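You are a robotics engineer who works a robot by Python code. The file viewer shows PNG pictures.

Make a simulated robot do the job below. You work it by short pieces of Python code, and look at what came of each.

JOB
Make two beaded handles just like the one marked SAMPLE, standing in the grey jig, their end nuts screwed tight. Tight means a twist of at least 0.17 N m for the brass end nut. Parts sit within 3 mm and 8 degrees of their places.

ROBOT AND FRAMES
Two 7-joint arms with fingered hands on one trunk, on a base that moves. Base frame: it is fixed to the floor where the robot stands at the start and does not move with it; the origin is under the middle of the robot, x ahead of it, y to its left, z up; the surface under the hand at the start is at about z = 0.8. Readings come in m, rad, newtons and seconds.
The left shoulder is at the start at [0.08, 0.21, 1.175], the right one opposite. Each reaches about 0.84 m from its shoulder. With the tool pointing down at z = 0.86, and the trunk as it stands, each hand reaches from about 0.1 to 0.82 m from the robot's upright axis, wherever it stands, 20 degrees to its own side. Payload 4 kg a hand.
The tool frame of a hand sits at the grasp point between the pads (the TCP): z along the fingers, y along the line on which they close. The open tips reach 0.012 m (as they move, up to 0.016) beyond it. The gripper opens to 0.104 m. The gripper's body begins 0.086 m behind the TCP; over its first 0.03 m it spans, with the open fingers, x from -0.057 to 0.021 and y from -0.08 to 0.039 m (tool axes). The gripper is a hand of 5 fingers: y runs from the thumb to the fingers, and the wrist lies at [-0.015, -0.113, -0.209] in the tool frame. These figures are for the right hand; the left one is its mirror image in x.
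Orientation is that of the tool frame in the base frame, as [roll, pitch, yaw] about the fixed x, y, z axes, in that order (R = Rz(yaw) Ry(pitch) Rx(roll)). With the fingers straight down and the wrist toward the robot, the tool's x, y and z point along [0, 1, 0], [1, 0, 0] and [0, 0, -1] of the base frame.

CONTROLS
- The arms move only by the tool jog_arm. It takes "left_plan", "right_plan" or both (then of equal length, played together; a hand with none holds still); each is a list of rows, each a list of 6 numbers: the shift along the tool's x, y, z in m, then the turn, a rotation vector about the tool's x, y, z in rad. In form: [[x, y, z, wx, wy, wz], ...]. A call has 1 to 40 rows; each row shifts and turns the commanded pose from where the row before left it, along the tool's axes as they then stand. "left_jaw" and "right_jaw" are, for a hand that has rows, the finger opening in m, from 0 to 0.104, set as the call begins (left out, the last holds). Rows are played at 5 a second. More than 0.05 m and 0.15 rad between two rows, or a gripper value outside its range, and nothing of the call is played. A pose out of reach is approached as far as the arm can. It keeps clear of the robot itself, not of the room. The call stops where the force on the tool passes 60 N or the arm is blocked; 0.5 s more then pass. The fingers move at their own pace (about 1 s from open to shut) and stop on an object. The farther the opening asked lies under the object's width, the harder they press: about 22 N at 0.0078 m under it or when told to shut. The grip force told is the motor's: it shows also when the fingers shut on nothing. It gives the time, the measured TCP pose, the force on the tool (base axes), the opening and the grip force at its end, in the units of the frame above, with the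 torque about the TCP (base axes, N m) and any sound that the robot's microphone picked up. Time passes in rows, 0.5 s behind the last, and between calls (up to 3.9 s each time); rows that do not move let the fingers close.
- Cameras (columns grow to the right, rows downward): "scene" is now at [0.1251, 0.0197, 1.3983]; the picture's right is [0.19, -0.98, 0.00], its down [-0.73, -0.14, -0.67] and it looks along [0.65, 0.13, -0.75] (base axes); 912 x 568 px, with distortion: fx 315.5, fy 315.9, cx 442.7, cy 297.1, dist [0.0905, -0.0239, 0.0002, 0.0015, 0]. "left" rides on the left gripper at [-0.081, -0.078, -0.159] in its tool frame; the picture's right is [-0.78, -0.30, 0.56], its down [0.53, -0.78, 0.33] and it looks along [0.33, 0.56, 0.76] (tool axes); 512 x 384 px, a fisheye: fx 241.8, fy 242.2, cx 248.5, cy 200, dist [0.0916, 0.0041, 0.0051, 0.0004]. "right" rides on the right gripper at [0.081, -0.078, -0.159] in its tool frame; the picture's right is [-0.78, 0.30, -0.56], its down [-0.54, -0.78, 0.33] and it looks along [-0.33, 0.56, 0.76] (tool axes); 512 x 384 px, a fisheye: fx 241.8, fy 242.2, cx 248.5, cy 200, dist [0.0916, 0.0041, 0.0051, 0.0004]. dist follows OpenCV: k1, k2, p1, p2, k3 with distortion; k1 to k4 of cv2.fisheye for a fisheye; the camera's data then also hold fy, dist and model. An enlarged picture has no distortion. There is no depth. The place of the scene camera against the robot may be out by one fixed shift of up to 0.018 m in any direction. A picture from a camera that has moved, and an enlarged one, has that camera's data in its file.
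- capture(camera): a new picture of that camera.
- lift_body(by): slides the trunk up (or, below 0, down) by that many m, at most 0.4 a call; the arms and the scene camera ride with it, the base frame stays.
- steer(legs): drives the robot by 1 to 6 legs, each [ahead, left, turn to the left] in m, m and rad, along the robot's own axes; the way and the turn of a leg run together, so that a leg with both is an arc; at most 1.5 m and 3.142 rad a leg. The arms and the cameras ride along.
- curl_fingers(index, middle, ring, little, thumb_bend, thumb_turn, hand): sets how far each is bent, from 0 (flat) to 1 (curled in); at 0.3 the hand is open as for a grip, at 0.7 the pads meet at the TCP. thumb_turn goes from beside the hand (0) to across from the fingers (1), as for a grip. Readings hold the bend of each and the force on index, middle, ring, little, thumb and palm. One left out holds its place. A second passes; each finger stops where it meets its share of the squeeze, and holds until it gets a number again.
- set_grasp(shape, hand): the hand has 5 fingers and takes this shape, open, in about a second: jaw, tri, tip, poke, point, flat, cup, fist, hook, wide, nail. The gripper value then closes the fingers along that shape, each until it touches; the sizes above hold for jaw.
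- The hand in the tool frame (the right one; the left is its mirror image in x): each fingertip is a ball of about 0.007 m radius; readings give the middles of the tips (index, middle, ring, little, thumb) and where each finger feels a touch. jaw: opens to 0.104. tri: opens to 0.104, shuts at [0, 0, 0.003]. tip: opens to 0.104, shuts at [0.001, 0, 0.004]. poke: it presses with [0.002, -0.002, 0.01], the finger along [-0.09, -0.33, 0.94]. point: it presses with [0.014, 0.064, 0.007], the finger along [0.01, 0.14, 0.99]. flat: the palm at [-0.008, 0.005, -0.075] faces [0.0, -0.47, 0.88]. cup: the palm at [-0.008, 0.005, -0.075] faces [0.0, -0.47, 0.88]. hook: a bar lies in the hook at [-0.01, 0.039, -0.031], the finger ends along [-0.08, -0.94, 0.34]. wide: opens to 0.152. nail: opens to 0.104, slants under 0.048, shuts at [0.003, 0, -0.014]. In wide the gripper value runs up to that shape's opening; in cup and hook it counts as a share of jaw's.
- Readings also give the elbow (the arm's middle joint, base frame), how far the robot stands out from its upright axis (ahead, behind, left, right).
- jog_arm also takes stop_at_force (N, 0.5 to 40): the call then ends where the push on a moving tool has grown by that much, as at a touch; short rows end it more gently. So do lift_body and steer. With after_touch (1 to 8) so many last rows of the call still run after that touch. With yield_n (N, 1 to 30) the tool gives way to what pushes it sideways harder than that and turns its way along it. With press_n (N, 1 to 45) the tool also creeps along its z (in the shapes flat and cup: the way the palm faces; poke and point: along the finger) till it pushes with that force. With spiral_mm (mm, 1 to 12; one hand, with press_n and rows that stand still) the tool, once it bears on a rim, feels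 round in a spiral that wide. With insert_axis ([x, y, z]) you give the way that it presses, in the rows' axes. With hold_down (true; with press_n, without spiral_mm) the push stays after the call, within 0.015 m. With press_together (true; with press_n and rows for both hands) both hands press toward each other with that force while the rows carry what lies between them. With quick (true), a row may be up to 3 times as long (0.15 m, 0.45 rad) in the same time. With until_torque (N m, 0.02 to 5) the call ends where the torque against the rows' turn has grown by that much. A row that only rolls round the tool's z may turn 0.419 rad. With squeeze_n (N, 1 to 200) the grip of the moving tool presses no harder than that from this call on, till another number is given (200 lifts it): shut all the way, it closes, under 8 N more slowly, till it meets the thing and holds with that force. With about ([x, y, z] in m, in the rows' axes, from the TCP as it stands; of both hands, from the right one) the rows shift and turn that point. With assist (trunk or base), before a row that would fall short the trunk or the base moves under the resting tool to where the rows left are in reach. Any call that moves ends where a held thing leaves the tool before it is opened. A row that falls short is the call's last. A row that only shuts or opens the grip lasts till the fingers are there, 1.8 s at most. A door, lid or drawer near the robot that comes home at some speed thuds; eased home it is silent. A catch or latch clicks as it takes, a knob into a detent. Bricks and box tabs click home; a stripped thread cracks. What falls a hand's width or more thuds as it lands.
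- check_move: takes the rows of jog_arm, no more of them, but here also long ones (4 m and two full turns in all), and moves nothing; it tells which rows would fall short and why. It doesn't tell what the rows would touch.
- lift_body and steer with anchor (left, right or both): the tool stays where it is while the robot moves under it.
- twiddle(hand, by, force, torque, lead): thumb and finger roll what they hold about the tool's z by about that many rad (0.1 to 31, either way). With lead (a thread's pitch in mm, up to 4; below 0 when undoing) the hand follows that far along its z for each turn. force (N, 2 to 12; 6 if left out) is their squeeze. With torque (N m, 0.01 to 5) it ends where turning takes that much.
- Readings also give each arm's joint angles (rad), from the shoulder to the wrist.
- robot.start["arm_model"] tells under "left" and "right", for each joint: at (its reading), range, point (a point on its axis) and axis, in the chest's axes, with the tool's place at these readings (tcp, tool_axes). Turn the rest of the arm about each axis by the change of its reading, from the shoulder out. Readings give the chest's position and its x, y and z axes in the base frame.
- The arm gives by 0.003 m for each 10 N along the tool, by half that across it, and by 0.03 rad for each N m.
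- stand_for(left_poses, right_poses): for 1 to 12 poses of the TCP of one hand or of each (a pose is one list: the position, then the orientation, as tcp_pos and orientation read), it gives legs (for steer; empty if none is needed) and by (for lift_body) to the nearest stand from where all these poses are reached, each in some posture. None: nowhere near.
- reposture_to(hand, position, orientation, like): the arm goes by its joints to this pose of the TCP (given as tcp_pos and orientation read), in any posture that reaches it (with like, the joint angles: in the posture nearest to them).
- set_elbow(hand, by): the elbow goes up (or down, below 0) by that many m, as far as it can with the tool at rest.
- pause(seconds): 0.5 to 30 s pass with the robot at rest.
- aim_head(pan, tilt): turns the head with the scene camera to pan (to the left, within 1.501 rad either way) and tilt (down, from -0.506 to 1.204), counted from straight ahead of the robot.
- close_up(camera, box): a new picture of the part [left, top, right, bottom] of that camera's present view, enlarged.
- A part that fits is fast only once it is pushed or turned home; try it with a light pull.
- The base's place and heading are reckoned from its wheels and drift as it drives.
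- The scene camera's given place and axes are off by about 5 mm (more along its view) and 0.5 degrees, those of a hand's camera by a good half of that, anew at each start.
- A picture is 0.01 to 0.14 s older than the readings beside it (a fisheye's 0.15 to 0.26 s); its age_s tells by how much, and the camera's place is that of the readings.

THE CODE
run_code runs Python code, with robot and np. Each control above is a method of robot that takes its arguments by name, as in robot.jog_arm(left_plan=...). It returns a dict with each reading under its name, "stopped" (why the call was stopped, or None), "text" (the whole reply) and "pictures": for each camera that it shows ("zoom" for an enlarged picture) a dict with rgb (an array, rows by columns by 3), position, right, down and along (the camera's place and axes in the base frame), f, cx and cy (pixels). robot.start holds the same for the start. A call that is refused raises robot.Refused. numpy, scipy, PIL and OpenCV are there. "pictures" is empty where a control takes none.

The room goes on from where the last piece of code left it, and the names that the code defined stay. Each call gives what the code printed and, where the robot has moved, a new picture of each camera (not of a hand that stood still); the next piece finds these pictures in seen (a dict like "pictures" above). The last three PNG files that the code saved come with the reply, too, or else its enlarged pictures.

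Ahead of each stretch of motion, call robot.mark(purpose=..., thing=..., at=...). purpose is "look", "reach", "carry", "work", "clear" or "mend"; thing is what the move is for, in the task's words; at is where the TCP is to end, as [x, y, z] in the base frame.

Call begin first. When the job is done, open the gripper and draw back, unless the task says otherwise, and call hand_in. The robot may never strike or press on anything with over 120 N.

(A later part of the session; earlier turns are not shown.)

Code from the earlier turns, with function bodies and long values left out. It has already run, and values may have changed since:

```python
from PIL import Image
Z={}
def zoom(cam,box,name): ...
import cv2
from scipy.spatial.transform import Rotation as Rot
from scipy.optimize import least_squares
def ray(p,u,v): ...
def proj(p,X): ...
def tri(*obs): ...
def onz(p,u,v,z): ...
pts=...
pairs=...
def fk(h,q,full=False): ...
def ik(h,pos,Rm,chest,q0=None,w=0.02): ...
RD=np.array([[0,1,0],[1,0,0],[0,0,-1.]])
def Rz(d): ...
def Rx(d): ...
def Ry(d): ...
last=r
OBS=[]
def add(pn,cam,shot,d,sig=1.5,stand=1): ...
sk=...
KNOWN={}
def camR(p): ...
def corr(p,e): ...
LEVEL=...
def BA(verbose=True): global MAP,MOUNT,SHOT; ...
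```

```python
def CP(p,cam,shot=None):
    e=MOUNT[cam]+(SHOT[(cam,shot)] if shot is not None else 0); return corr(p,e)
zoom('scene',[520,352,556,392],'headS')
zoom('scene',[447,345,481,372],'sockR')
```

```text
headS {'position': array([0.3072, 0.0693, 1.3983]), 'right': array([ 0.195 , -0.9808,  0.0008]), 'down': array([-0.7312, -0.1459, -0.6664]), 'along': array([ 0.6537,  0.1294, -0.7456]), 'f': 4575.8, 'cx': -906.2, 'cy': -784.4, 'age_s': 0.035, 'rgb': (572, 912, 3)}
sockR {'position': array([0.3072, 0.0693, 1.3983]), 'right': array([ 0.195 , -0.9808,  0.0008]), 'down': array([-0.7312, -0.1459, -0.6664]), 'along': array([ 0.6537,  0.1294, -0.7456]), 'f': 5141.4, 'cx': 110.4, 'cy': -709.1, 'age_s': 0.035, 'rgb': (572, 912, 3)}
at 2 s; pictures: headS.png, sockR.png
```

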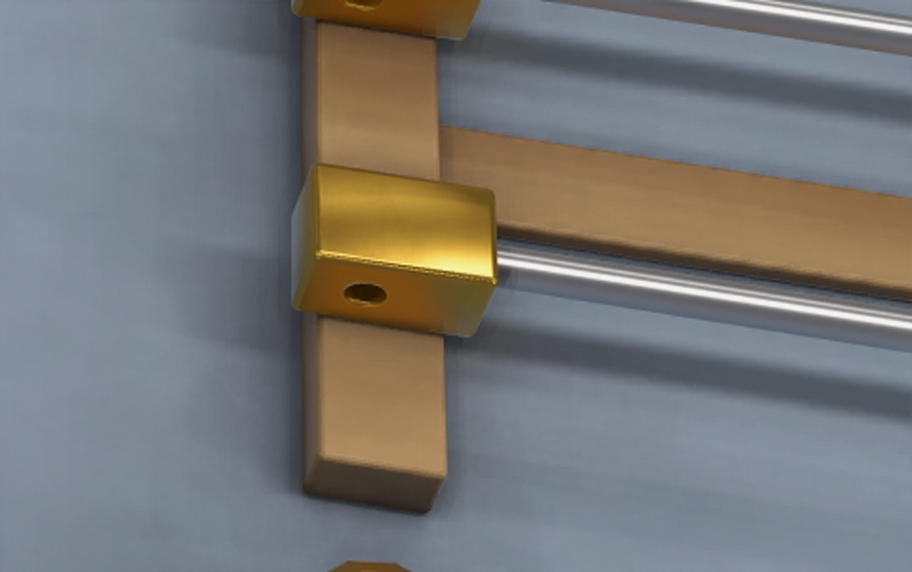

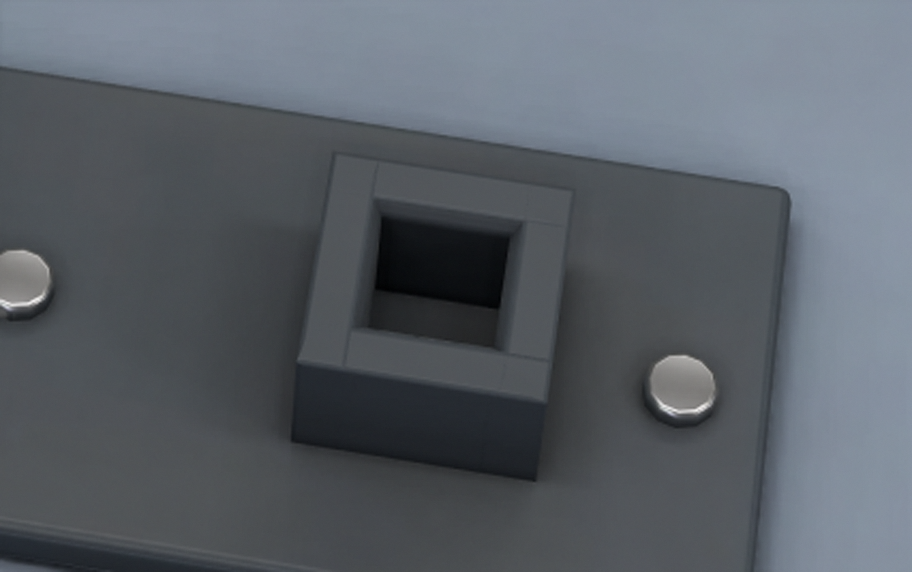

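```python
p=CP(Z['headS'],'scene',1)
c=[onz(p,*uv,0.8207) for uv in [(316,165),(495,190),(497,280),(316,251)]]
print(np.array(c),[np.linalg.norm(c[i]-c[i-1]) for i in range(4)])
p=CP(Z['sockR'],'scene',1)
for uvs,z in (([(373,198),(525,220),(503,352),(350,326)],0.8202),([(382,214),(511,234),(495,350),(367,328)],0.8182),([(333,153),(574,189),(546,402),(298,362)],0.8202)):
    c=[onz(p,*uv,z) for uv in uvs]; print(np.mean(c,0),[np.linalg.norm(c[i]-c[i-1]) for i in range(4)])
for z in (0.798,0.8,0.802): print(z,onz(p,292,440,z),onz(p,536,479,z))
p=CP(Z['headS'],'scene',1)
for z in (0.792,0.794,0.796,0.804,0.805): print(z,onz(p,304,492,z),onz(p,319,458,z))
# motion helpers
def pose(r,h): return np.array(r[h+'_tcp_pos'],float),Rot.from_euler('xyz',r[h+'_orientation']).as_matrix()
CMD={h:pose(last,h) for h in ('left','right')}
def to_rows(start,ps):
    rows=[]; p,R=start
    for q,Q in ps:
        rows.append([float(x) for x in np.r_[R.T@(q-p),Rot.from_matrix(R.T@Q).as_rotvec()]]); p,R=q,Q
    return rows
from scipy.interpolate import PchipInterpolator
def path(start,ways,v=0.035,w=0.11,n=None,ease=True):
    # smooth path through waypoints [(p,R)], returns poses
    P=[start]+[(np.array(a,float),b) for a,b in ways]
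    d=[max(np.linalg.norm(P[i+1][0]-P[i][0])/v,np.linalg.norm(Rot.from_matrix(P[i][1].T@P[i+1][1]).as_rotvec())/w,1e-3) for i in range(len(P)-1)]
    s=np.r_[0,np.cumsum(d)]
    ip=PchipInterpolator(s,np.array([a for a,b in P])); 
    ir=PchipInterpolator(s,np.array([Rot.from_matrix(start[1].T@b).as_rotvec() for a,b in P]))
    if n is None: n=int(np.ceil(s[-1]))+(2 if ease and s[-1]>2 else 0)
    while True:
        wt=np.ones(n)
        if ease and n>=5: wt[0]=wt[-1]=0.35; wt[1]=wt[-2]=0.75
        t=np.cumsum(wt)/wt.sum()*s[-1]
        ps=[(ip(x),start[1]@Rot.from_rotvec(ir(x)).as_matrix()) for x in t]
        rows=np.array(to_rows(start,ps))
        if np.linalg.norm(rows[:,:3],axis=1).max()<0.049 and np.linalg.norm(rows[:,3:],axis=1).max()<0.148: return ps
        n+=1
def show(r,hs=('left',),extra=()):
    print('t',r['clock'],'stopped',r['stopped'])
    for h in hs:
        print(h,'pos',r[h+'_tcp_pos'],'ori',r[h+'_orientation'],'F',r[h+'_force'],'T',r[h+'_torque'],'gap',r[h+'_finger_gap'],'gf',r[h+'_finger_force'],'ff',r.get(h+'_finger forces'))
    std=set(robot.start.keys())
    for k in r:
        if k not in std or k in extra: print('  ',k,r[k])
YAW=1.85
Rrod=Rz(YAW)@Rx(10)@RD
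print(Rrod)
Rpark=np.array([[0,0,1],[1,0,0],[0,1,0.]]).T
pl=path(CMD['left'],[([0.63,0.15,1.03],Rz(YAW)@Rx(4)@RD),([0.6645,-0.15,0.90],Rrod)])
pr=path(CMD['right'],[([0.70,-0.2,1.13],Rx(35)@RD),([0.66,-0.40,1.03],Rx(65)@RD)])
print(len(pl),len(pr))
n=max(len(pl),len(pr))
pr=path(CMD['right'],[([0.70,-0.2,1.13],Rx(35)@RD),([0.66,-0.40,1.03],Rx(65)@RD)],n=n)
r=robot.check_move(left_plan=to_rows(CMD['left'],pl),right_plan=to_rows(CMD['right'],pr)); print(r['text'])
```

```text
[[ 0.6683 -0.0445  0.8207]
 [ 0.6696 -0.0698  0.8207]
 [ 0.655  -0.0702  0.8207]
 [ 0.6543 -0.0449  0.8207]] [np.float64(0.01406818416015942), np.float64(0.025345547517483268), np.float64(0.014616437909396774), np.float64(0.02524730182660382)]
[0.6526 0.0887 0.8202] [np.float64(0.019451262082533248), np.float64(0.020020553379144546), np.float64(0.019957677563695757), np.float64(0.019839793767460707)]
[0.6528 0.0885 0.8182] [np.float64(0.017219306481786142), np.float64(0.017035974330022668), np.float64(0.017481273078843625), np.float64(0.01665895147561621)]
[0.6524 0.0887 0.8202] [np.float64(0.03170853913601408), np.float64(0.03194721485306211), np.float64(0.031975633165105224), np.float64(0.031910572541291156)]
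0.798 [0.6373 0.1043 0.798 ] [0.6384 0.0721 0.798 ]
0.8 [0.6362 0.1041 0.8   ] [0.6373 0.072  0.8   ]
0.802 [0.6351 0.104  0.802 ] [0.6362 0.072  0.802 ]
0.792 [ 0.6322 -0.0498  0.792 ] [ 0.638  -0.0518  0.792 ]
0.794 [ 0.6311 -0.0494  0.794 ] [ 0.6369 -0.0514  0.794 ]
0.796 [ 0.63  -0.049  0.796] [ 0.6358 -0.051   0.796 ]
0.804 [ 0.6257 -0.0475  0.804 ] [ 0.6314 -0.0495  0.804 ]
0.805 [ 0.6251 -0.0474  0.805 ] [ 0.6308 -0.0493  0.805 ]
[[-0.0318  0.9995 -0.0056]
 [ 0.9843  0.0323  0.1736]
 [ 0.1736  0.     -0.9848]]
20 16
every row is in reach
left fingertips at the last pose, as now bent (base frame): [[0.721, -0.155, 0.895], [0.721, -0.138, 0.897], [0.722, -0.122, 0.904], [0.718, -0.111, 0.926], [0.604, -0.153, 0.898]]
right fingertips at the last pose, as now bent (base frame): [[0.717, -0.396, 1.035], [0.718, -0.402, 1.019], [0.718, -0.413, 1.005], [0.716, -0.437, 1.0], [0.6, -0.4, 1.03]]
at 2 s; pictures: scene
```

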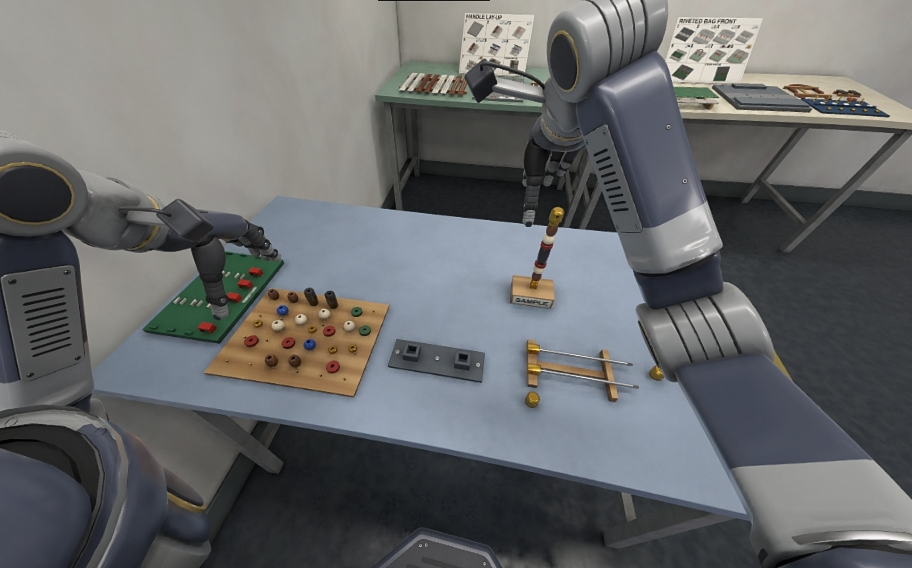

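```python
LOG=[]
def go(left=None,right=None,v=0.035,w=0.11,n=None,ease=True,still=0,**kw):
    global last
    P={}
    for h,ws in (('left',left),('right',right)):
        if ws is not None: P[h]=path(CMD[h],ws,v,w,n,ease)
    if len(P)==2:
        m=max(len(x) for x in P.values())
        P={h:path(CMD[h],ws,v,w,m,ease) for h,ws in (('left',left),('right',right))}
    a={h+'_plan':to_rows(CMD[h],P[h])+[[0.]*6]*still for h in P}
    r=robot.jog_arm(**a,**kw); last=r; LOG.append(r)
    for h in P:
        if r['stopped'] is None and 'press_n' not in kw: CMD[h]=P[h][-1]
        else: CMD[h]=pose(r,h)
    show(r,tuple(P))
    for h in P:
        p,R=pose(r,h); print('   err',h,(p-P[h][-1][0])*1000,np.degrees(Rot.from_matrix(R@P[h][-1][1].T).as_rotvec()))
    return r
robot.mark(purpose='reach',thing='near rod',at=[0.6645,-0.15,0.814])
r=go(left=[([0.63,0.15,1.03],Rz(YAW)@Rx(4)@RD),([0.6645,-0.148,0.865],Rrod)],right=[([0.70,-0.2,1.13],Rx(35)@RD),([0.66,-0.40,1.03],Rx(65)@RD)],left_jaw=0.02)
print(r['text'])
```

```text
t 7.4 stopped None
left pos [0.6624, -0.149, 0.8642] ori [-3.14, -0.173, 1.597] F [-0.5, -0.1, 0.8] T [0.0, -0.03, 0.01] gap 0.0196 gf 0.3 ff [0.0, 0.0, 0.1, 0.1, 0.0, 0.0]
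right pos [0.6603, -0.4022, 1.031] ori [3.135, -1.135, 1.58] F [0.2, -0.3, -0.3] T [0.05, 0.01, 0.0] gap 0.1036 gf 0.1 ff [0.0, 0.0, 0.0, 0.0, 0.0, 0.0]
   left joints allow a turn about the tool's z of [2.094, -0.524]
   right joints allow a turn about the tool's z of [1.745, -0.698]
   err left [-2.1 -1.  -0.8] [-0.0904  0.0873 -0.3329]
   err right [ 0.3 -2.2  1. ] [ 0.0314 -0.1594  0.1849]
clock: 7.4
left_tcp_pos: [0.6624, -0.149, 0.8642]
left_orientation: [-3.14, -0.173, 1.597]
left_force: [-0.5, -0.1, 0.8]
left_torque: [0.0, -0.03, 0.01]
left_finger_gap: 0.0196
left_finger_force: 0.3
left_shape: jaw
left_bend: [0.62, 0.63, 0.62, 0.62, 0.63, 1.0]
left_finger forces: [0.0, 0.0, 0.1, 0.1, 0.0, 0.0]
left_fingertips: [[-0.0061, 0.0168, 0.0037], [0.0107, 0.0171, 0.0034], [0.0272, 0.0179, -0.0003], [0.0428, 0.0195, -0.0117], [0.0001, -0.0184, 0.0026]]
left_joint angles: [-0.545, 1.386, -1.63, 0.873, 0.803, -1.508, 1.478]
left_elbow: [0.5249, 0.1238, 1.1213]
right_tcp_pos: [0.6603, -0.4022, 1.031]
right_orientation: [3.135, -1.135, 1.58]
right_force: [0.2, -0.3, -0.3]
right_torque: [0.05, 0.01, 0.0]
right_finger_gap: 0.1036
right_finger_force: 0.1
right_shape: jaw
right_bend: [0.3, 0.3, 0.3, 0.3, 0.3, 0.97]
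right_finger forces: [0.0, 0.0, 0.0, 0.0, 0.0, 0.0]
right_fingertips: [[0.0059, 0.0585, 0.0029], [-0.0107, 0.0593, 0.0034], [-0.0278, 0.0587, -0.0006], [-0.0429, 0.0566, -0.0194], [-0.0001, -0.0589, 0.0018]]
right_joint angles: [1.098, 0.998, -0.229, 0.902, 1.499, -1.871, -0.047]
right_elbow: [0.3677, -0.3779, 0.9974]
left joints allow a turn about the tool's z of: [2.094, -0.524]
right joints allow a turn about the tool's z of: [1.745, -0.698]
trunk travel left (down, up): [-0.55, 0.29]
robot x, y, heading: [0.1842, 0.0501, 0.006]
stands out: [0.553, 0.27, 0.296, 0.707]
chest position: [0.1854, 0.0464, 1.1769]
chest axes: [[1.0, 0.0015, -0.0026], [-0.0015, 1.0, 0.0022], [0.0026, -0.0022, 1.0]]
head pan, tilt: [0.195, 0.84]
at 7 s; pictures: scene, right, left
```

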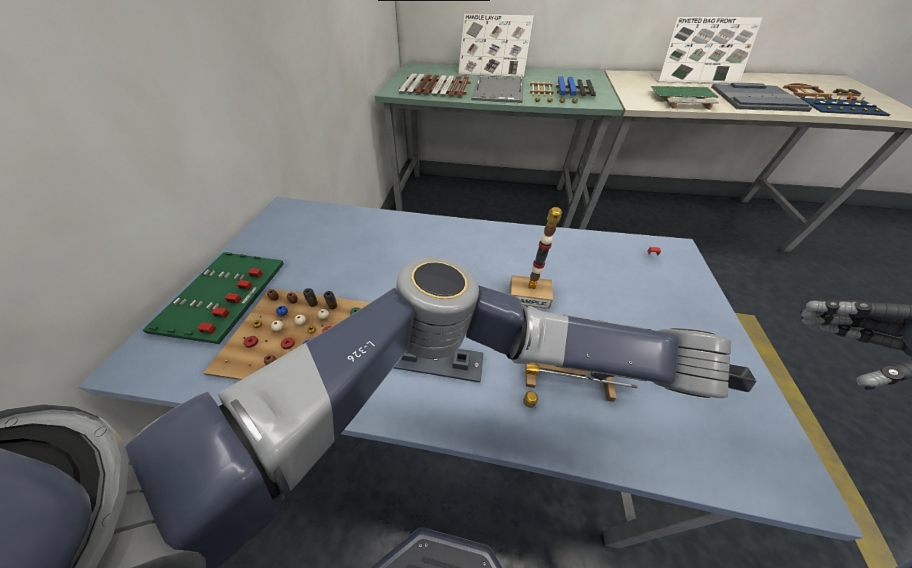

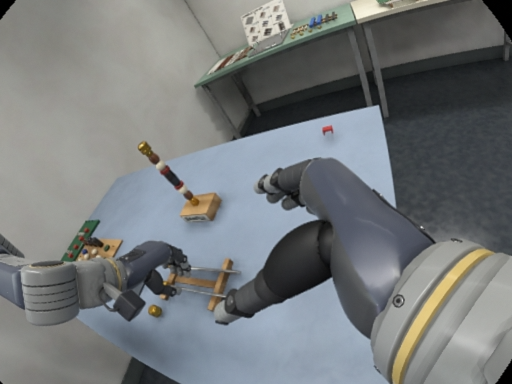

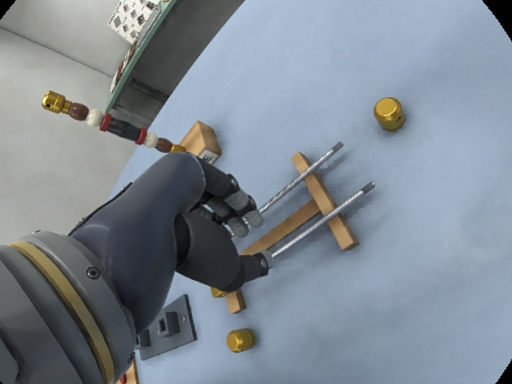

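```python
hov=last
zoom('left',[235,90,415,270],'rackL2')
zoom('right',[140,235,250,325],'rackR2')
zoom('left',[125,270,275,384],'nutL2')
for pn,cam in (('rackL2','left'),('rackR2','right'),('nutL2','left')):
    p=CP(Z[pn],cam)
    print(pn,{n:np.round(proj(p,MAP[n])) for n in ('tipfar','tipnear','nut1','nut2','rootnear','rootfar','s3','Rb','Rc')})
    P,R=pose(hov,'left'); print('  tips',[np.round(proj(p,P+R@t)) for t in hov['left_fingertips']])
```

```text
rackL2 {'position': array([ 0.5869, -0.2582,  1.0086]), 'right': array([-0.2783, -0.6758, -0.6824]), 'down': array([-0.7931,  0.5625, -0.2335]), 'along': array([ 0.5418,  0.4763, -0.6926]), 'f': 579.3, 'cx': 34.0, 'cy': 316.5, 'age_s': 0.211, 'rgb': (512, 512, 3)}
rackR2 {'position': array([ 0.5821, -0.5114,  1.1693]), 'right': array([ 0.3   , -0.8311, -0.4682]), 'down': array([-0.776 ,  0.0728, -0.6264]), 'along': array([ 0.5548,  0.5513, -0.6232]), 'f': 999.0, 'cx': 505.4, 'cy': -107.6, 'age_s': 0.231, 'rgb': (512, 512, 3)}
nutL2 {'position': array([ 0.5869, -0.2582,  1.0086]), 'right': array([-0.2783, -0.6758, -0.6824]), 'down': array([-0.7931,  0.5625, -0.2335]), 'along': array([ 0.5418,  0.4763, -0.6926]), 'f': 666.0, 'cx': 426.6, 'cy': -160.1, 'age_s': 0.211, 'rgb': (512, 512, 3)}
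rackL2 {'tipfar': array([296., 162.]), 'tipnear': array([385., 263.]), 'nut1': array([  9., 685.]), 'nut2': array([430.,  55.]), 'rootnear': array([  6., 517.]), 'rootfar': array([-21., 420.]), 's3': array([-125.,  621.]), 'Rb': array([-172.,  607.]), 'Rc': array([-166.,  667.])}
  tips [array([ 49., 376.]), array([ 12., 399.]), array([-29., 416.]), array([-83., 427.]), array([ 66., 478.])]
rackR2 {'tipfar': array([494., 202.]), 'tipnear': array([460., 318.]), 'nut1': array([ 74., 393.]), 'nut2': array([580., 214.]), 'rootnear': array([167., 273.]), 'rootfar': array([210., 180.]), 's3': array([ 30., 265.]), 'Rb': array([  4., 225.]), 'Rc': array([-26., 277.])}
  tips [array([232., 219.]), array([202., 212.]), array([171., 202.]), array([132., 183.]), array([184., 294.])]
nutL2 {'tipfar': array([ 728., -338.]), 'tipnear': array([ 830., -221.]), 'nut1': array([397., 263.]), 'nut2': array([ 882., -461.]), 'rootnear': array([394.,  70.]), 'rootfar': array([363., -41.]), 's3': array([244., 190.]), 'Rb': array([190., 174.]), 'Rc': array([197., 243.])}
  tips [array([444., -92.]), array([401., -66.]), array([354., -45.]), array([292., -33.]), array([463.,  25.])]
at 7 s; pictures: rackL2.png, rackR2.png, nutL2.png
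```

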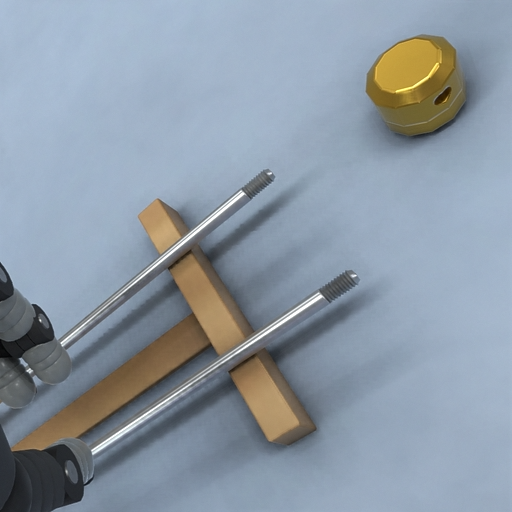

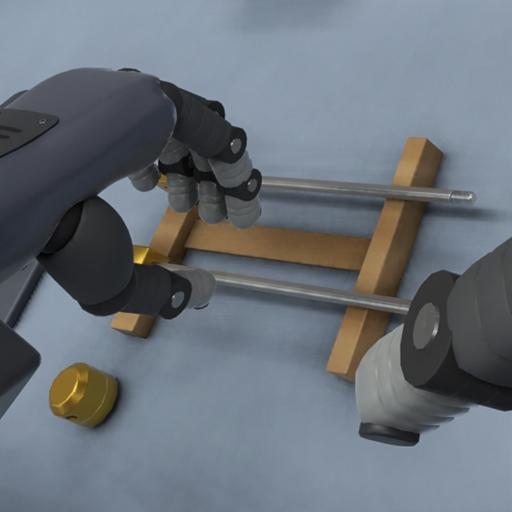

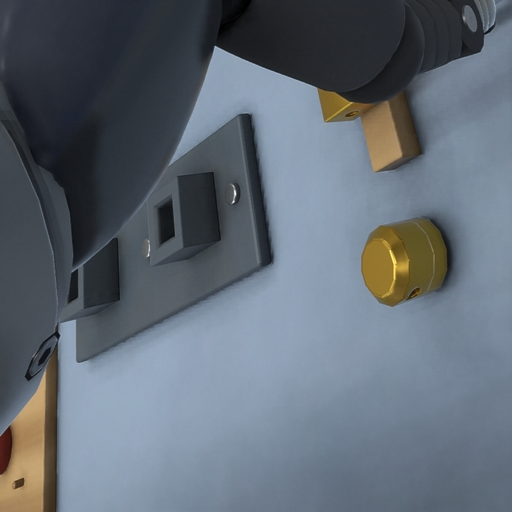

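```python
zoom('scene',[515,328,670,415],'rackS2')
zoom('scene',[383,328,493,392],'jigS2')
zoom('scene',[790,285,911,400],'rhS2')
for pn,cam in (('rackS2','scene'),('jigS2','scene'),('rhS2','scene')):
    p=CP(Z[pn],cam)
    print(pn,{n:np.round(proj(p,MAP[n])) for n in ('tipnear','nut1','rootnear','s3','Ra','Rb','Rc','Rd')})
    P,R=pose(hov,'right'); print('  tips',[np.round(proj(p,P+R@t)) for t in hov['right_fingertips']])
for r_,nm in ((robot.start,'start'),(hov,'hov')):
    for h in ('left','right'):
        P,R=pose(r_,h); c=r_['pictures'][h] if h in r_['pictures'] else seen[h]
        pf,Rf=fk(h,r_[h+'_joint angles']); C=np.array(r_['chest axes']).T
        print(nm,h,'cam in tool',R.T@(c['position']-P),R.T@c['along'],R.T@c['right'],'fk-err',np.array(r_['chest position'])+C@pf-P)
```

```text
rackS2 {'position': array([0.3072, 0.0644, 1.3994]), 'right': array([ 0.195 , -0.9808, -0.0027]), 'down': array([-0.7312, -0.1435, -0.6669]), 'along': array([ 0.6537,  0.132 , -0.7452]), 'f': 1954.1, 'cx': -440.0, 'cy': -164.7, 'age_s': 0.039, 'rgb': (572, 912, 3)}
jigS2 {'position': array([0.3072, 0.0644, 1.3994]), 'right': array([ 0.195 , -0.9808, -0.0027]), 'down': array([-0.7312, -0.1435, -0.6669]), 'along': array([ 0.6537,  0.132 , -0.7452]), 'f': 2624.2, 'cx': 494.9, 'cy': -233.2, 'age_s': 0.039, 'rgb': (572, 912, 3)}
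rhS2 {'position': array([0.3072, 0.0644, 1.3994]), 'right': array([ 0.195 , -0.9808, -0.0027]), 'down': array([-0.7312, -0.1435, -0.6669]), 'along': array([ 0.6537,  0.132 , -0.7452]), 'f': 1687.3, 'cx': -1482.4, 'cy': 60.6, 'age_s': 0.039, 'rgb': (572, 912, 3)}
rackS2 {'tipnear': array([722., 374.]), 'nut1': array([102., 442.]), 'rootnear': array([151., 286.]), 's3': array([-232.,  253.]), 'Ra': array([-364.,  166.]), 'Rb': array([-273.,  180.]), 'Rc': array([-284.,  259.]), 'Rd': array([-378.,  245.])}
  tips [array([1684., -116.]), array([1662.,  -76.]), array([1667.,  -33.]), array([1754.,    1.]), array([1966.,  315.])]
jigS2 {'tipnear': array([2056.,  490.]), 'nut1': array([1222.,  581.]), 'rootnear': array([1288.,  372.]), 's3': array([775., 328.]), 'Ra': array([597., 211.]), 'Rb': array([719., 230.]), 'Rc': array([705., 336.]), 'Rd': array([578., 317.])}
  tips [array([3347., -168.]), array([3318., -114.]), array([3324.,  -57.]), array([3441.,  -10.]), array([3726.,  411.])]
rhS2 {'tipnear': array([-479.,  526.]), 'nut1': array([-1015.,   584.]), 'rootnear': array([-972.,  450.]), 's3': array([-1302.,   422.]), 'Ra': array([-1416.,   346.]), 'Rb': array([-1339.,   358.]), 'Rc': array([-1348.,   427.]), 'Rd': array([-1429.,   414.])}
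  tips [array([351., 103.]), array([333., 138.]), array([337., 174.]), array([412., 204.]), array([595., 475.])]
start left cam in tool [-0.0809 -0.0785 -0.1594] [0.3362 0.5552 0.7608] [-0.7743 -0.2969  0.5589] fk-err [-0.0028 -0.0009  0.0009]
start right cam in tool [ 0.0802 -0.0776 -0.1581] [-0.3337  0.5561  0.7612] [-0.7762  0.296  -0.5566] fk-err [-0.0029 -0.0012  0.0012]
hov left cam in tool [-0.0807 -0.0786 -0.1606] [0.3358 0.5553 0.7609] [-0.7758 -0.295   0.5576] fk-err [-0.0029 -0.0029  0.0028]
hov right cam in tool [ 0.0796 -0.0782 -0.1572] [-0.3344  0.5548  0.7619] [-0.7764  0.296  -0.5563] fk-err [-0.0032 -0.0009  0.0014]
at 7 s; pictures: rackS2.png, jigS2.png, rhS2.png
```

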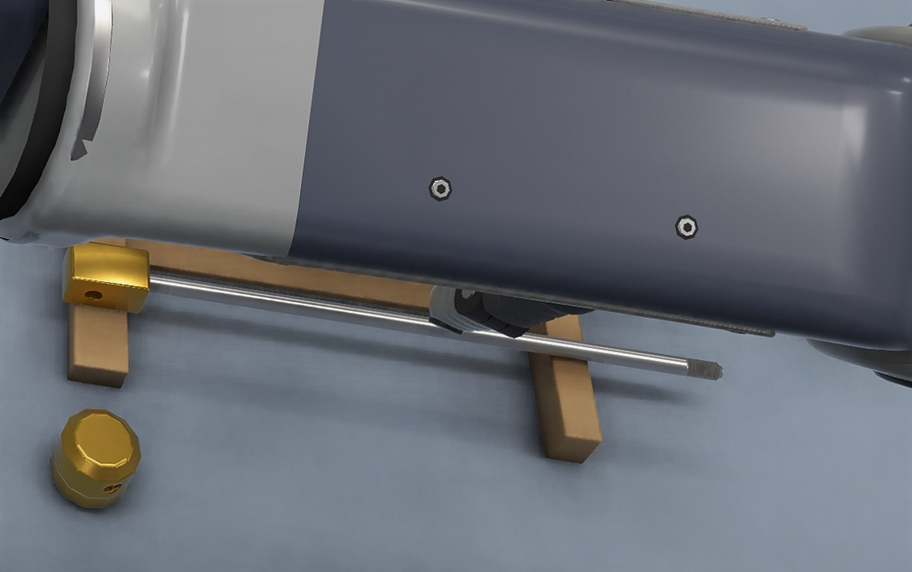

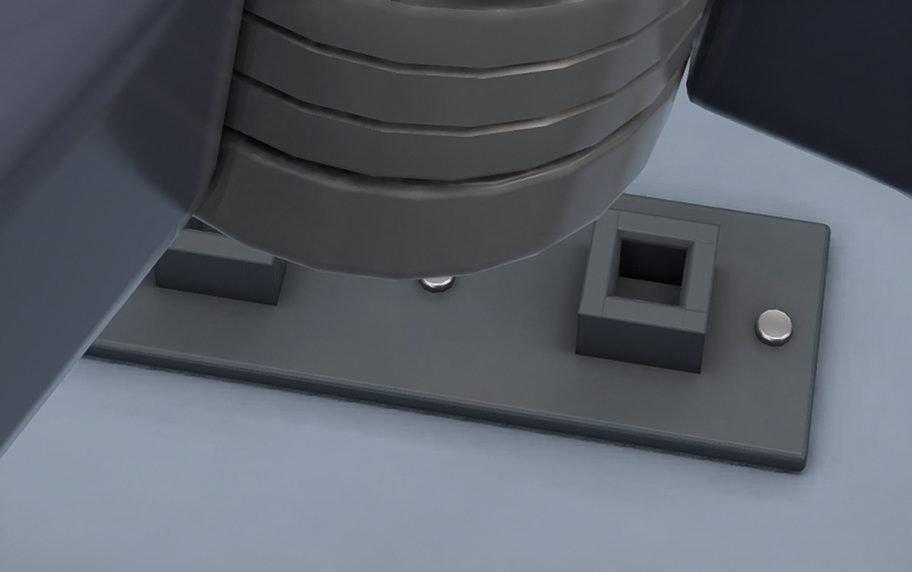

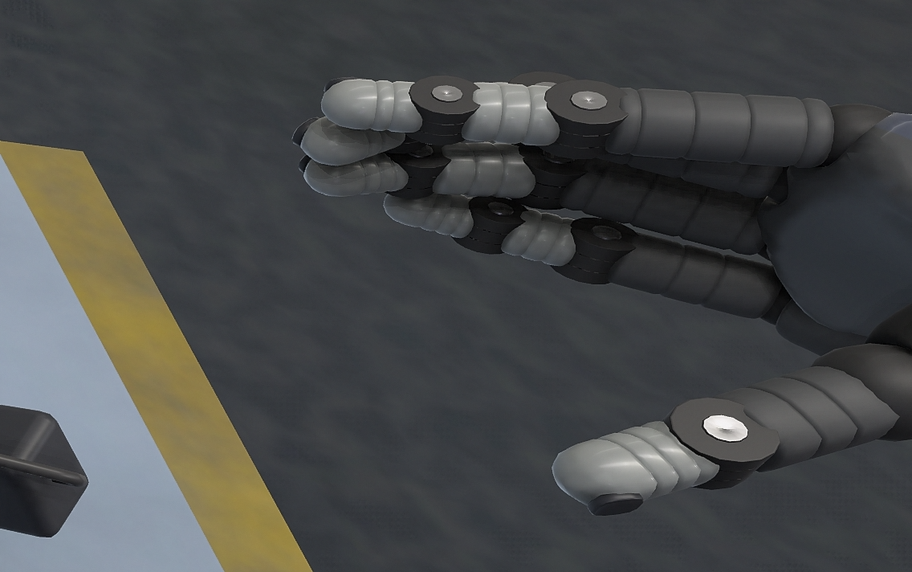

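```python
r=robot.pause(seconds=0.6); show(r,('left','right')); last=r; hov=r
zoom('left',[235,90,415,270],'rackL2')
zoom('right',[140,235,250,325],'rackR2')
zoom('left',[125,270,275,384],'nutL2')
for pn,cam in (('rackL2','left'),('rackR2','right'),('nutL2','left')):
    p=CP(Z[pn],cam)
    print(pn,{n:np.round(proj(p,MAP[n])) for n in ('tipfar','tipnear','nut1','nut2','s3')})
    P,R=pose(hov,'left'); print('  tips',[np.round(proj(p,P+R@t)) for t in hov['left_fingertips']])
```

```text
t 8.0 stopped None
left pos [0.6624, -0.1487, 0.8642] ori [-3.14, -0.173, 1.597] F [0.5, 0.7, -0.7] T [-0.06, 0.0, 0.04] gap 0.0196 gf 0.1 ff [0.0, 0.0, 0.0, 0.0, 0.0, 0.1]
right pos [0.6603, -0.4022, 1.0307] ori [3.135, -1.135, 1.58] F [0.4, -0.1, -0.1] T [0.01, -0.02, 0.0] gap 0.1036 gf 0.0 ff [0.0, 0.1, 0.1, 0.1, 0.1, 0.0]
   left_mean force [-0.07, -0.17, -0.22]
   right_mean force [0.03, 0.28, -0.01]
rackL2 {'position': array([ 0.587 , -0.2581,  1.0085]), 'right': array([-0.278 , -0.6757, -0.6826]), 'down': array([-0.7933,  0.5623, -0.2334]), 'along': array([ 0.5416,  0.4767, -0.6925]), 'f': 579.3, 'cx': 34.0, 'cy': 316.5, 'age_s': 0.212, 'rgb': (512, 512, 3)}
rackR2 {'position': array([ 0.5822, -0.5114,  1.169 ]), 'right': array([ 0.2999, -0.831 , -0.4684]), 'down': array([-0.7761,  0.073 , -0.6263]), 'along': array([ 0.5548,  0.5514, -0.6231]), 'f': 999.0, 'cx': 505.4, 'cy': -107.6, 'age_s': 0.232, 'rgb': (512, 512, 3)}
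nutL2 {'position': array([ 0.587 , -0.2581,  1.0085]), 'right': array([-0.278 , -0.6757, -0.6826]), 'down': array([-0.7933,  0.5623, -0.2334]), 'along': array([ 0.5416,  0.4767, -0.6925]), 'f': 666.0, 'cx': 426.6, 'cy': -160.1, 'age_s': 0.212, 'rgb': (512, 512, 3)}
rackL2 {'tipfar': array([296., 161.]), 'tipnear': array([386., 263.]), 'nut1': array([  9., 685.]), 'nut2': array([431.,  55.]), 's3': array([-124.,  621.])}
  tips [array([ 49., 376.]), array([ 11., 399.]), array([-30., 417.]), array([-83., 427.]), array([ 66., 478.])]
rackR2 {'tipfar': array([494., 202.]), 'tipnear': array([460., 318.]), 'nut1': array([ 73., 393.]), 'nut2': array([580., 214.]), 's3': array([ 29., 266.])}
  tips [array([231., 219.]), array([202., 212.]), array([170., 202.]), array([132., 183.]), array([183., 294.])]
nutL2 {'tipfar': array([ 728., -338.]), 'tipnear': array([ 831., -221.]), 'nut1': array([398., 263.]), 'nut2': array([ 883., -461.]), 's3': array([244., 190.])}
  tips [array([443., -91.]), array([401., -65.]), array([353., -45.]), array([292., -33.]), array([463.,  25.])]
at 8 s; pictures: scene, rackL2.png, rackR2.png, nutL2.png
```

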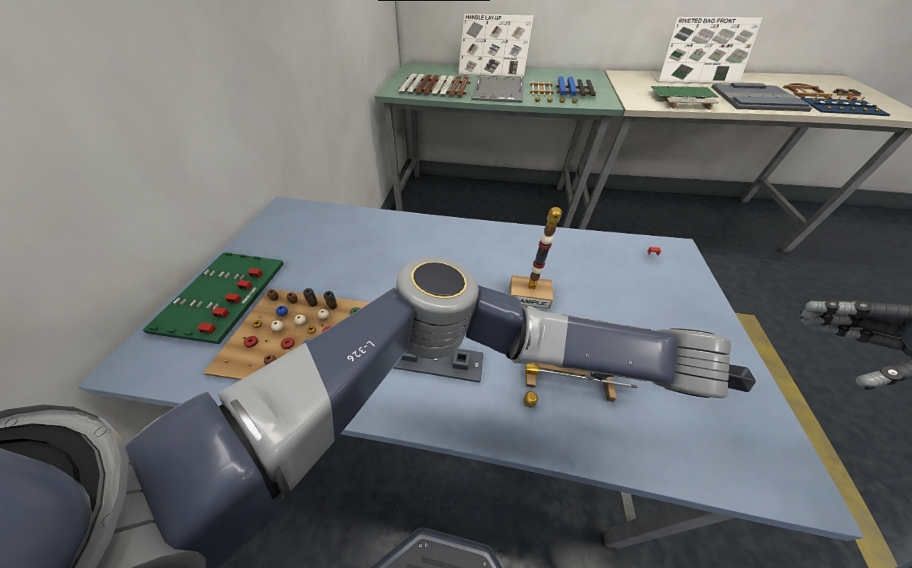

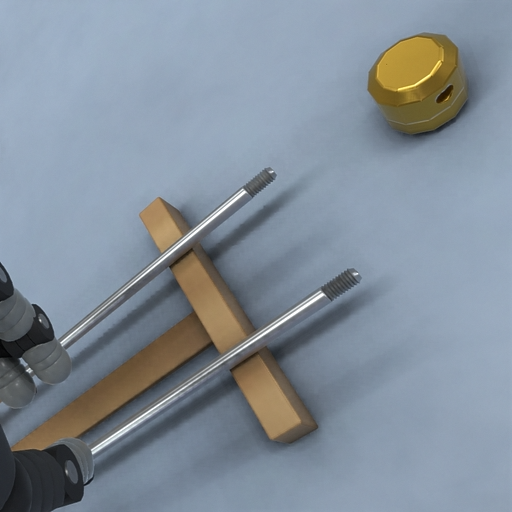

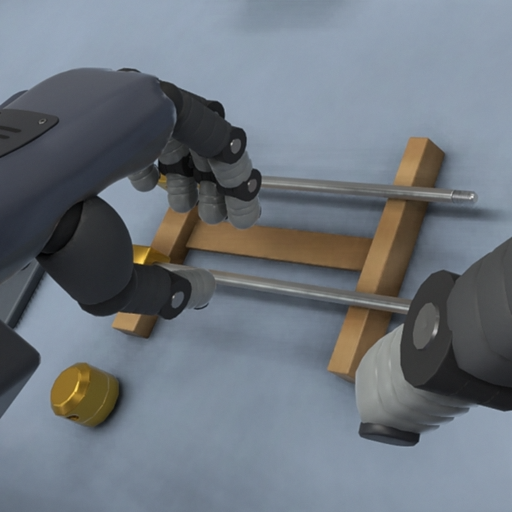

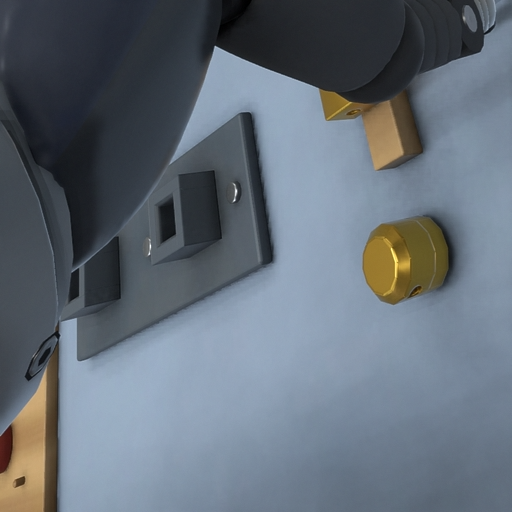

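```python
add('rackL2','left',2,dict(tipfar=(275,172),tipnear=(360,274),nut2=(411,62)))
add('nutL2','left',2,dict(nut1=(380,263),s3=(234,192),Rb=(179,175),Rc=(183,245),Ra=(149,204),Rd=(153,265)))
add('rackR2','right',2,dict(tipfar=(478,198),nut1=(66,385),Lth2=(199,288),Lix2=(243,212),Lmi2=(212,208)),sig=2)
add('jigS2','scene',2,dict(s3=(774,325),Rb=(719,227),Rc=(705,334),Rd=(578,314)))
add('rackS2','scene',2,dict(tipnear=(722,372),nut1=(102,439),rootnear=(150,284)))
add('rhS2','scene',2,dict(Rth2=(587,472),Rix2=(346,104),Rmi2=(326,141)),sig=3)
for h,H in (('left','L'),('right','R')):
    P,R=pose(hov,h); T=hov[h+'_fingertips']
    for n,i in (('th',4),('ix',0),('mi',1)): KNOWN[H+n+'2']=(P+R@T[i],0.001)
old=dict(MAP)
BA()
for n in ('La','Rc','s3','tipfar','tipnear','rootnear','nut1','nut2','redB','brown1','Lth2','Lix2','Rth2'): print(n,MAP[n],(MAP[n]-(old[n] if n in old else KNOWN[n][0]))*1000)
for k,v in SHOT.items(): print(k,v)
```

```text
rms 0.6050964201496055 od [ 0.0006 -0.0007 -0.0001]
{'scene': array([ 0.0006,  0.0048, -0.0097,  0.0049,  0.0013, -0.014 ]), 'left': array([ 0.0007,  0.0003, -0.0041, -0.0016, -0.0042, -0.0006]), 'right': array([-0.002 , -0.0002, -0.006 , -0.002 , -0.0008,  0.0029])}
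  bad jigL1 Rb [-4.0557 -0.3103]
  bad nutL2 Ra [-0.1408 -4.4225]
La [0.6596 0.2165 0.8279] [-4.3458  0.824   7.6941]
Rc [0.6331 0.0744 0.8279] [-4.036   2.1918  7.7247]
s3 [0.6493 0.0575 0.8104] [-3.8881  2.3677  7.6044]
tipfar [ 0.7136 -0.2484  0.8207] [-4.7178  5.563   8.0377]
tipnear [ 0.6637 -0.2502  0.8208] [-4.2614  5.4445  8.0422]
rootnear [ 0.6576 -0.0688  0.8207] [-4.2074  3.6748  7.969 ]
nut1 [ 0.5962 -0.0531  0.8254] [-3.0167  3.2001  6.9083]
nut2 [ 0.7116 -0.297   0.8252] [-3.6068  4.3235  6.8245]
redB [0.58   0.3507 0.8172] [-3.8137 -0.629   7.8954]
brown1 [0.7317 0.57   0.833 ] [-5.2966 -2.5337  7.7329]
Lth2 [ 0.6443 -0.1495  0.8607] [ 0.3181 -0.8635 -0.9423]
Lix2 [ 0.6797 -0.1539  0.8592] [ 0.324  -0.3096 -0.2474]
Rth2 [ 0.6019 -0.4003  1.0295] [ 0.5264  0.4647 -0.1451]
('left', 0) [ 0.     -0.0001  0.0002  0.0005  0.      0.    ]
('left', 1) [-0.0002 -0.     -0.0001  0.     -0.0007  0.0002]
('left', 2) [ 0.0002  0.0002 -0.0004 -0.0007  0.0002 -0.0003]
('right', 0) [ 0.0001  0.0001 -0.0004 -0.     -0.0001 -0.0007]
('right', 1) [ 0.0002  0.      0.0002 -0.0004  0.0013  0.0007]
('right', 2) [-0.0005 -0.0001 -0.0001  0.0002 -0.0014  0.0004]
('scene', 0) [-0.     -0.0002 -0.0001  0.0009  0.0004 -0.0004]
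('scene', 1) [ 0.0001  0.0001  0.0003 -0.0005 -0.0006 -0.0005]
('scene', 2) [-0.0001  0.0001 -0.0002 -0.0002  0.0002  0.0003]
at 8 s; pictures: none, as the robot has not moved
```

```python
import inspect
zoom('left',[222,190,292,282],'ownL')
p=CP(Z['ownL'],'left',2); P,R=pose(hov,'left')
im=Z['ownL']['rgb'].copy()
for t in hov['left_fingertips']:
    X=P+R@t; uv=proj(p,X); rr=0.007*p['f']/((X-p['position'])@p['along'])
    cv2.circle(im,tuple(int(a) for a in uv),int(rr),(255,0,0),1)
Image.fromarray(im).save('ownL.png')
zoom('right',[155,255,205,305],'tipsR')
p=CP(Z['tipsR'],'right',2)
im=Z['tipsR']['rgb'].copy()
for t in hov['left_fingertips']:
    X=P+R@t; uv=proj(p,X); rr=0.007*p['f']/((X-p['position'])@p['along'])
    cv2.circle(im,tuple(int(a) for a in uv),int(rr),(255,0,0),1)
Image.fromarray(im).save('tipsR.png')
p=CP(Z['rackS2'],'scene',2)
im=Z['rackS2']['rgb'].copy()
for t in hov['left_fingertips']:
    X=P+R@t; uv=proj(p,X); rr=0.007*p['f']/((X-p['position'])@p['along'])
    cv2.circle(im,tuple(int(a) for a in uv),int(rr),(255,0,0),1)
Image.fromarray(im).save('tipsS.png')
```

```text
ownL {'position': array([ 0.587 , -0.2581,  1.0085]), 'right': array([-0.278 , -0.6757, -0.6826]), 'down': array([-0.7933,  0.5623, -0.2334]), 'along': array([ 0.5416,  0.4767, -0.6925]), 'f': 1302.8, 'cx': 208.1, 'cy': 54.3, 'age_s': 0.212, 'rgb': (512, 512, 3)}
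tipsR {'position': array([ 0.5822, -0.5114,  1.169 ]), 'right': array([ 0.2999, -0.831 , -0.4684]), 'down': array([-0.7761,  0.073 , -0.6263]), 'along': array([ 0.5548,  0.5514, -0.6231]), 'f': 1910.0, 'cx': 833.1, 'cy': -416.4, 'age_s': 0.232, 'rgb': (512, 512, 3)}
at 8 s; pictures: ownL.png, tipsR.png, tipsS.png
```

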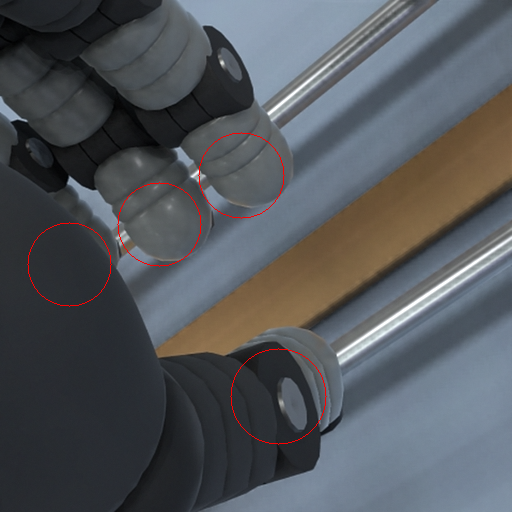

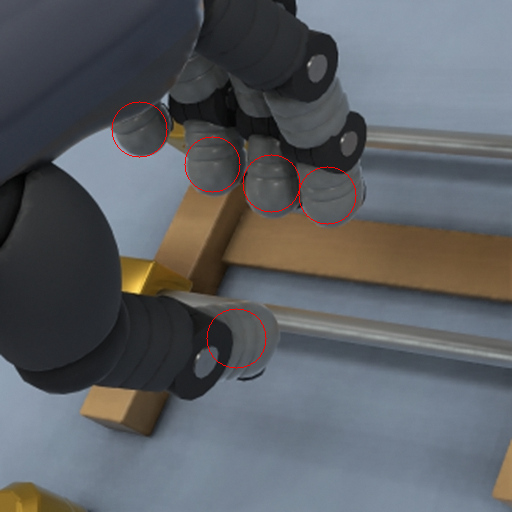

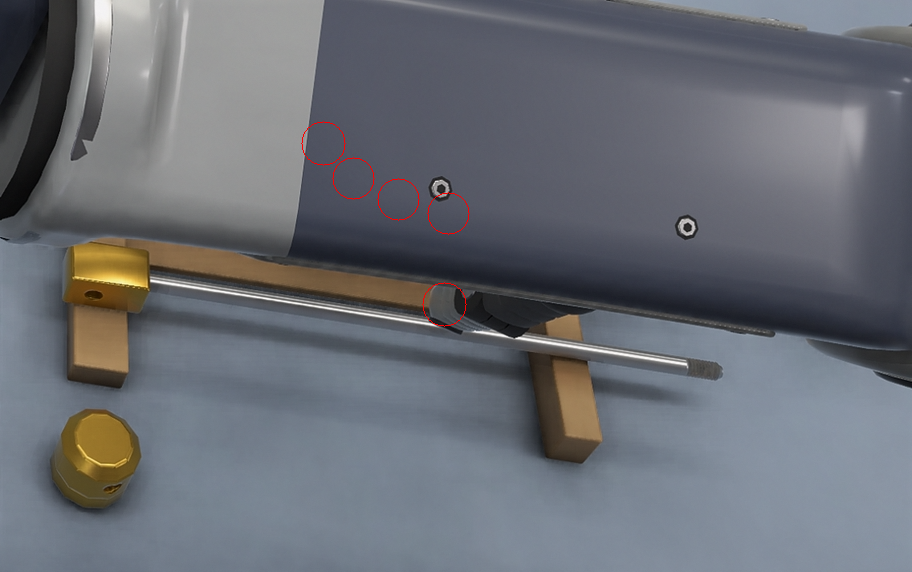

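```python
OBS[:]=[o for o in OBS if not (o[0]=='rackR2' and o[4][0]=='L') and not (o[0]=='jigL1' and o[4]=='Rb') and not (o[0]=='nutL2' and o[4]=='Ra')]
add('ownL','left',2,dict(Lix2=(246,165),Lmi2=(165,220),Lth2=(289,385)),sig=4)
add('tipsR','right',2,dict(Lix2=(329,196),Lmi2=(273,188),Lth2=(243,337)),sig=2.5)
add('rackS2','scene',2,dict(Lth2=(451,305)),sig=3)
for n in KNOWN: KNOWN[n]=(KNOWN[n][0],0.0007)
BA()
for n in ('La','Lb','Lc','Ld','Ra','Rb','Rc','Rd','tipfar','rootfar','tipnear','rootnear','nut1','nut2','redB','brown1'): print(n,MAP[n])
```

```text
rms 0.5244453763083247 od [ 0.0006 -0.0008 -0.0001]
{'scene': array([-0.0008,  0.0051, -0.0105,  0.0055,  0.0019, -0.0139]), 'left': array([-0.    ,  0.0012, -0.0044, -0.0011, -0.0042, -0.0007]), 'right': array([-0.0022, -0.0005, -0.0069, -0.0021, -0.0011,  0.0032])}
La [0.6593 0.2175 0.8281]
Lb [0.6603 0.1862 0.828 ]
Lc [0.6293 0.185  0.828 ]
Ld [0.6281 0.2164 0.8279]
Ra [0.663  0.1078 0.828 ]
Rb [0.6639 0.0765 0.8281]
Rc [0.6327 0.0753 0.8282]
Rd [0.6315 0.107  0.828 ]
tipfar [ 0.7133 -0.2478  0.8208]
rootfar [ 0.7074 -0.0665  0.8209]
tipnear [ 0.6633 -0.2495  0.8209]
rootnear [ 0.6573 -0.068   0.8209]
nut1 [ 0.5958 -0.0522  0.8256]
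nut2 [ 0.7112 -0.2963  0.8255]
redB [0.5796 0.3518 0.8176]
brown1 [0.7315 0.5711 0.8333]
at 8 s; pictures: none, as the robot has not moved
```

```python
def go(left=None,right=None,v=0.035,w=0.11,n=None,ease=True,still=0,quiet=False,**kw):
    global last
    P={}; W={'left':left,'right':right}; W={h:x for h,x in W.items() if x is not None}
    st={h:pose(last,h) for h in W}
    for h in W: P[h]=path(st[h],W[h],v,w,n,ease)
    if len(P)==2:
        m=max(len(x) for x in P.values()); P={h:path(st[h],W[h],v,w,m,ease) for h in W}
    a={h+'_plan':to_rows(st[h],P[h])+[[0.]*6]*still for h in P}
    r=robot.jog_arm(**a,**kw); last=r; LOG.append(r)
    show(r,tuple(P))
    for h in P:
        p,R=pose(r,h); print('   err',h,np.round((p-P[h][-1][0])*1000,1),np.round(np.degrees(Rot.from_matrix(R@P[h][-1][1].T).as_rotvec()),2))
    return r
def show(r,hs=('left',),extra=()):
    print('t',r['clock'],'stopped',r['stopped'])
    for h in hs:
        print(h,'pos',r[h+'_tcp_pos'],'ori',r[h+'_orientation'],'F',r[h+'_force'],'T',r[h+'_torque'],'gap',r[h+'_finger_gap'],'gf',r[h+'_finger_force'],'ff',r.get(h+'_finger forces'))
    std=set(robot.start.keys())
    for k in r:
        if (k not in std and 'joints allow' not in k) or k in extra: print('  ',k,r[k])
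def grip(h,gap,rows=1,**kw):
    global last
    r=robot.jog_arm(**{h+'_plan':[[0.]*6]*rows,h+'_jaw':gap},**kw); last=r; LOG.append(r); show(r,(h,),extra=(h+'_fingertips',)); return r
r=go(left=[([0.6602,-0.145,0.822],Rrod)],v=0.012)
if r['stopped'] is None and abs(r['left_force'][2])<4:
    r=grip('left',0.0)
zoom('left',[222,190,292,282],'ownL3')
zoom('right',[150,262,215,322],'tipsR3')
```

```text
t 9.5 stopped None
left pos [0.6588, -0.1464, 0.8214] ori [-3.141, -0.175, 1.608] F [0.2, 0.1, 0.9] T [0.0, 0.01, 0.01] gap 0.0196 gf 0.1 ff [0.0, 0.0, 0.0, 0.0, 0.0, 0.0]
   err left [-1.4 -1.4 -0.6] [0.03 0.03 0.29]
t 11.0 stopped None
left pos [0.6599, -0.1464, 0.8234] ori [-3.14, -0.179, 1.606] F [0.6, 1.5, 1.7] T [0.17, 0.03, -0.04] gap 0.0001 gf 22.3 ff [11.0, 4.2, 6.0, 0.1, 18.9, 0.0]
   left_mean force [0.13, 0.07, 0.33]
   left_fingertips [[-0.0099, 0.0047, 0.0039], [0.0107, 0.0045, 0.0031], [0.0275, 0.0013, -0.0003], [0.0425, 0.0041, -0.0121], [-0.0019, -0.0073, 0.0013]]
   left_touch [[-0.0106, 0.0033, -0.003], [0.01, -0.0004, 0.0015], [0.0258, -0.0039, 0.0028], None, [-0.0012, -0.0033, -0.0004]]
   right_mean force [0.16, 0.03, 0.15]
ownL3 {'position': array([ 0.5854, -0.2566,  0.9649]), 'right': array([-0.2727, -0.6756, -0.6849]), 'down': array([-0.799 ,  0.5556, -0.23  ]), 'along': array([ 0.5359,  0.4846, -0.6914]), 'f': 1302.8, 'cx': 208.1, 'cy': 54.3, 'age_s': 0.216, 'rgb': (512, 512, 3)}
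tipsR3 {'position': array([ 0.5821, -0.5113,  1.1691]), 'right': array([ 0.2999, -0.8311, -0.4684]), 'down': array([-0.7761,  0.0729, -0.6263]), 'along': array([ 0.5548,  0.5514, -0.6232]), 'f': 1641.9, 'cx': 744.4, 'cy': -418.9, 'age_s': 0.236, 'rgb': (512, 512, 3)}
at 11 s; pictures: scene, left, ownL3.png, tipsR3.png
```

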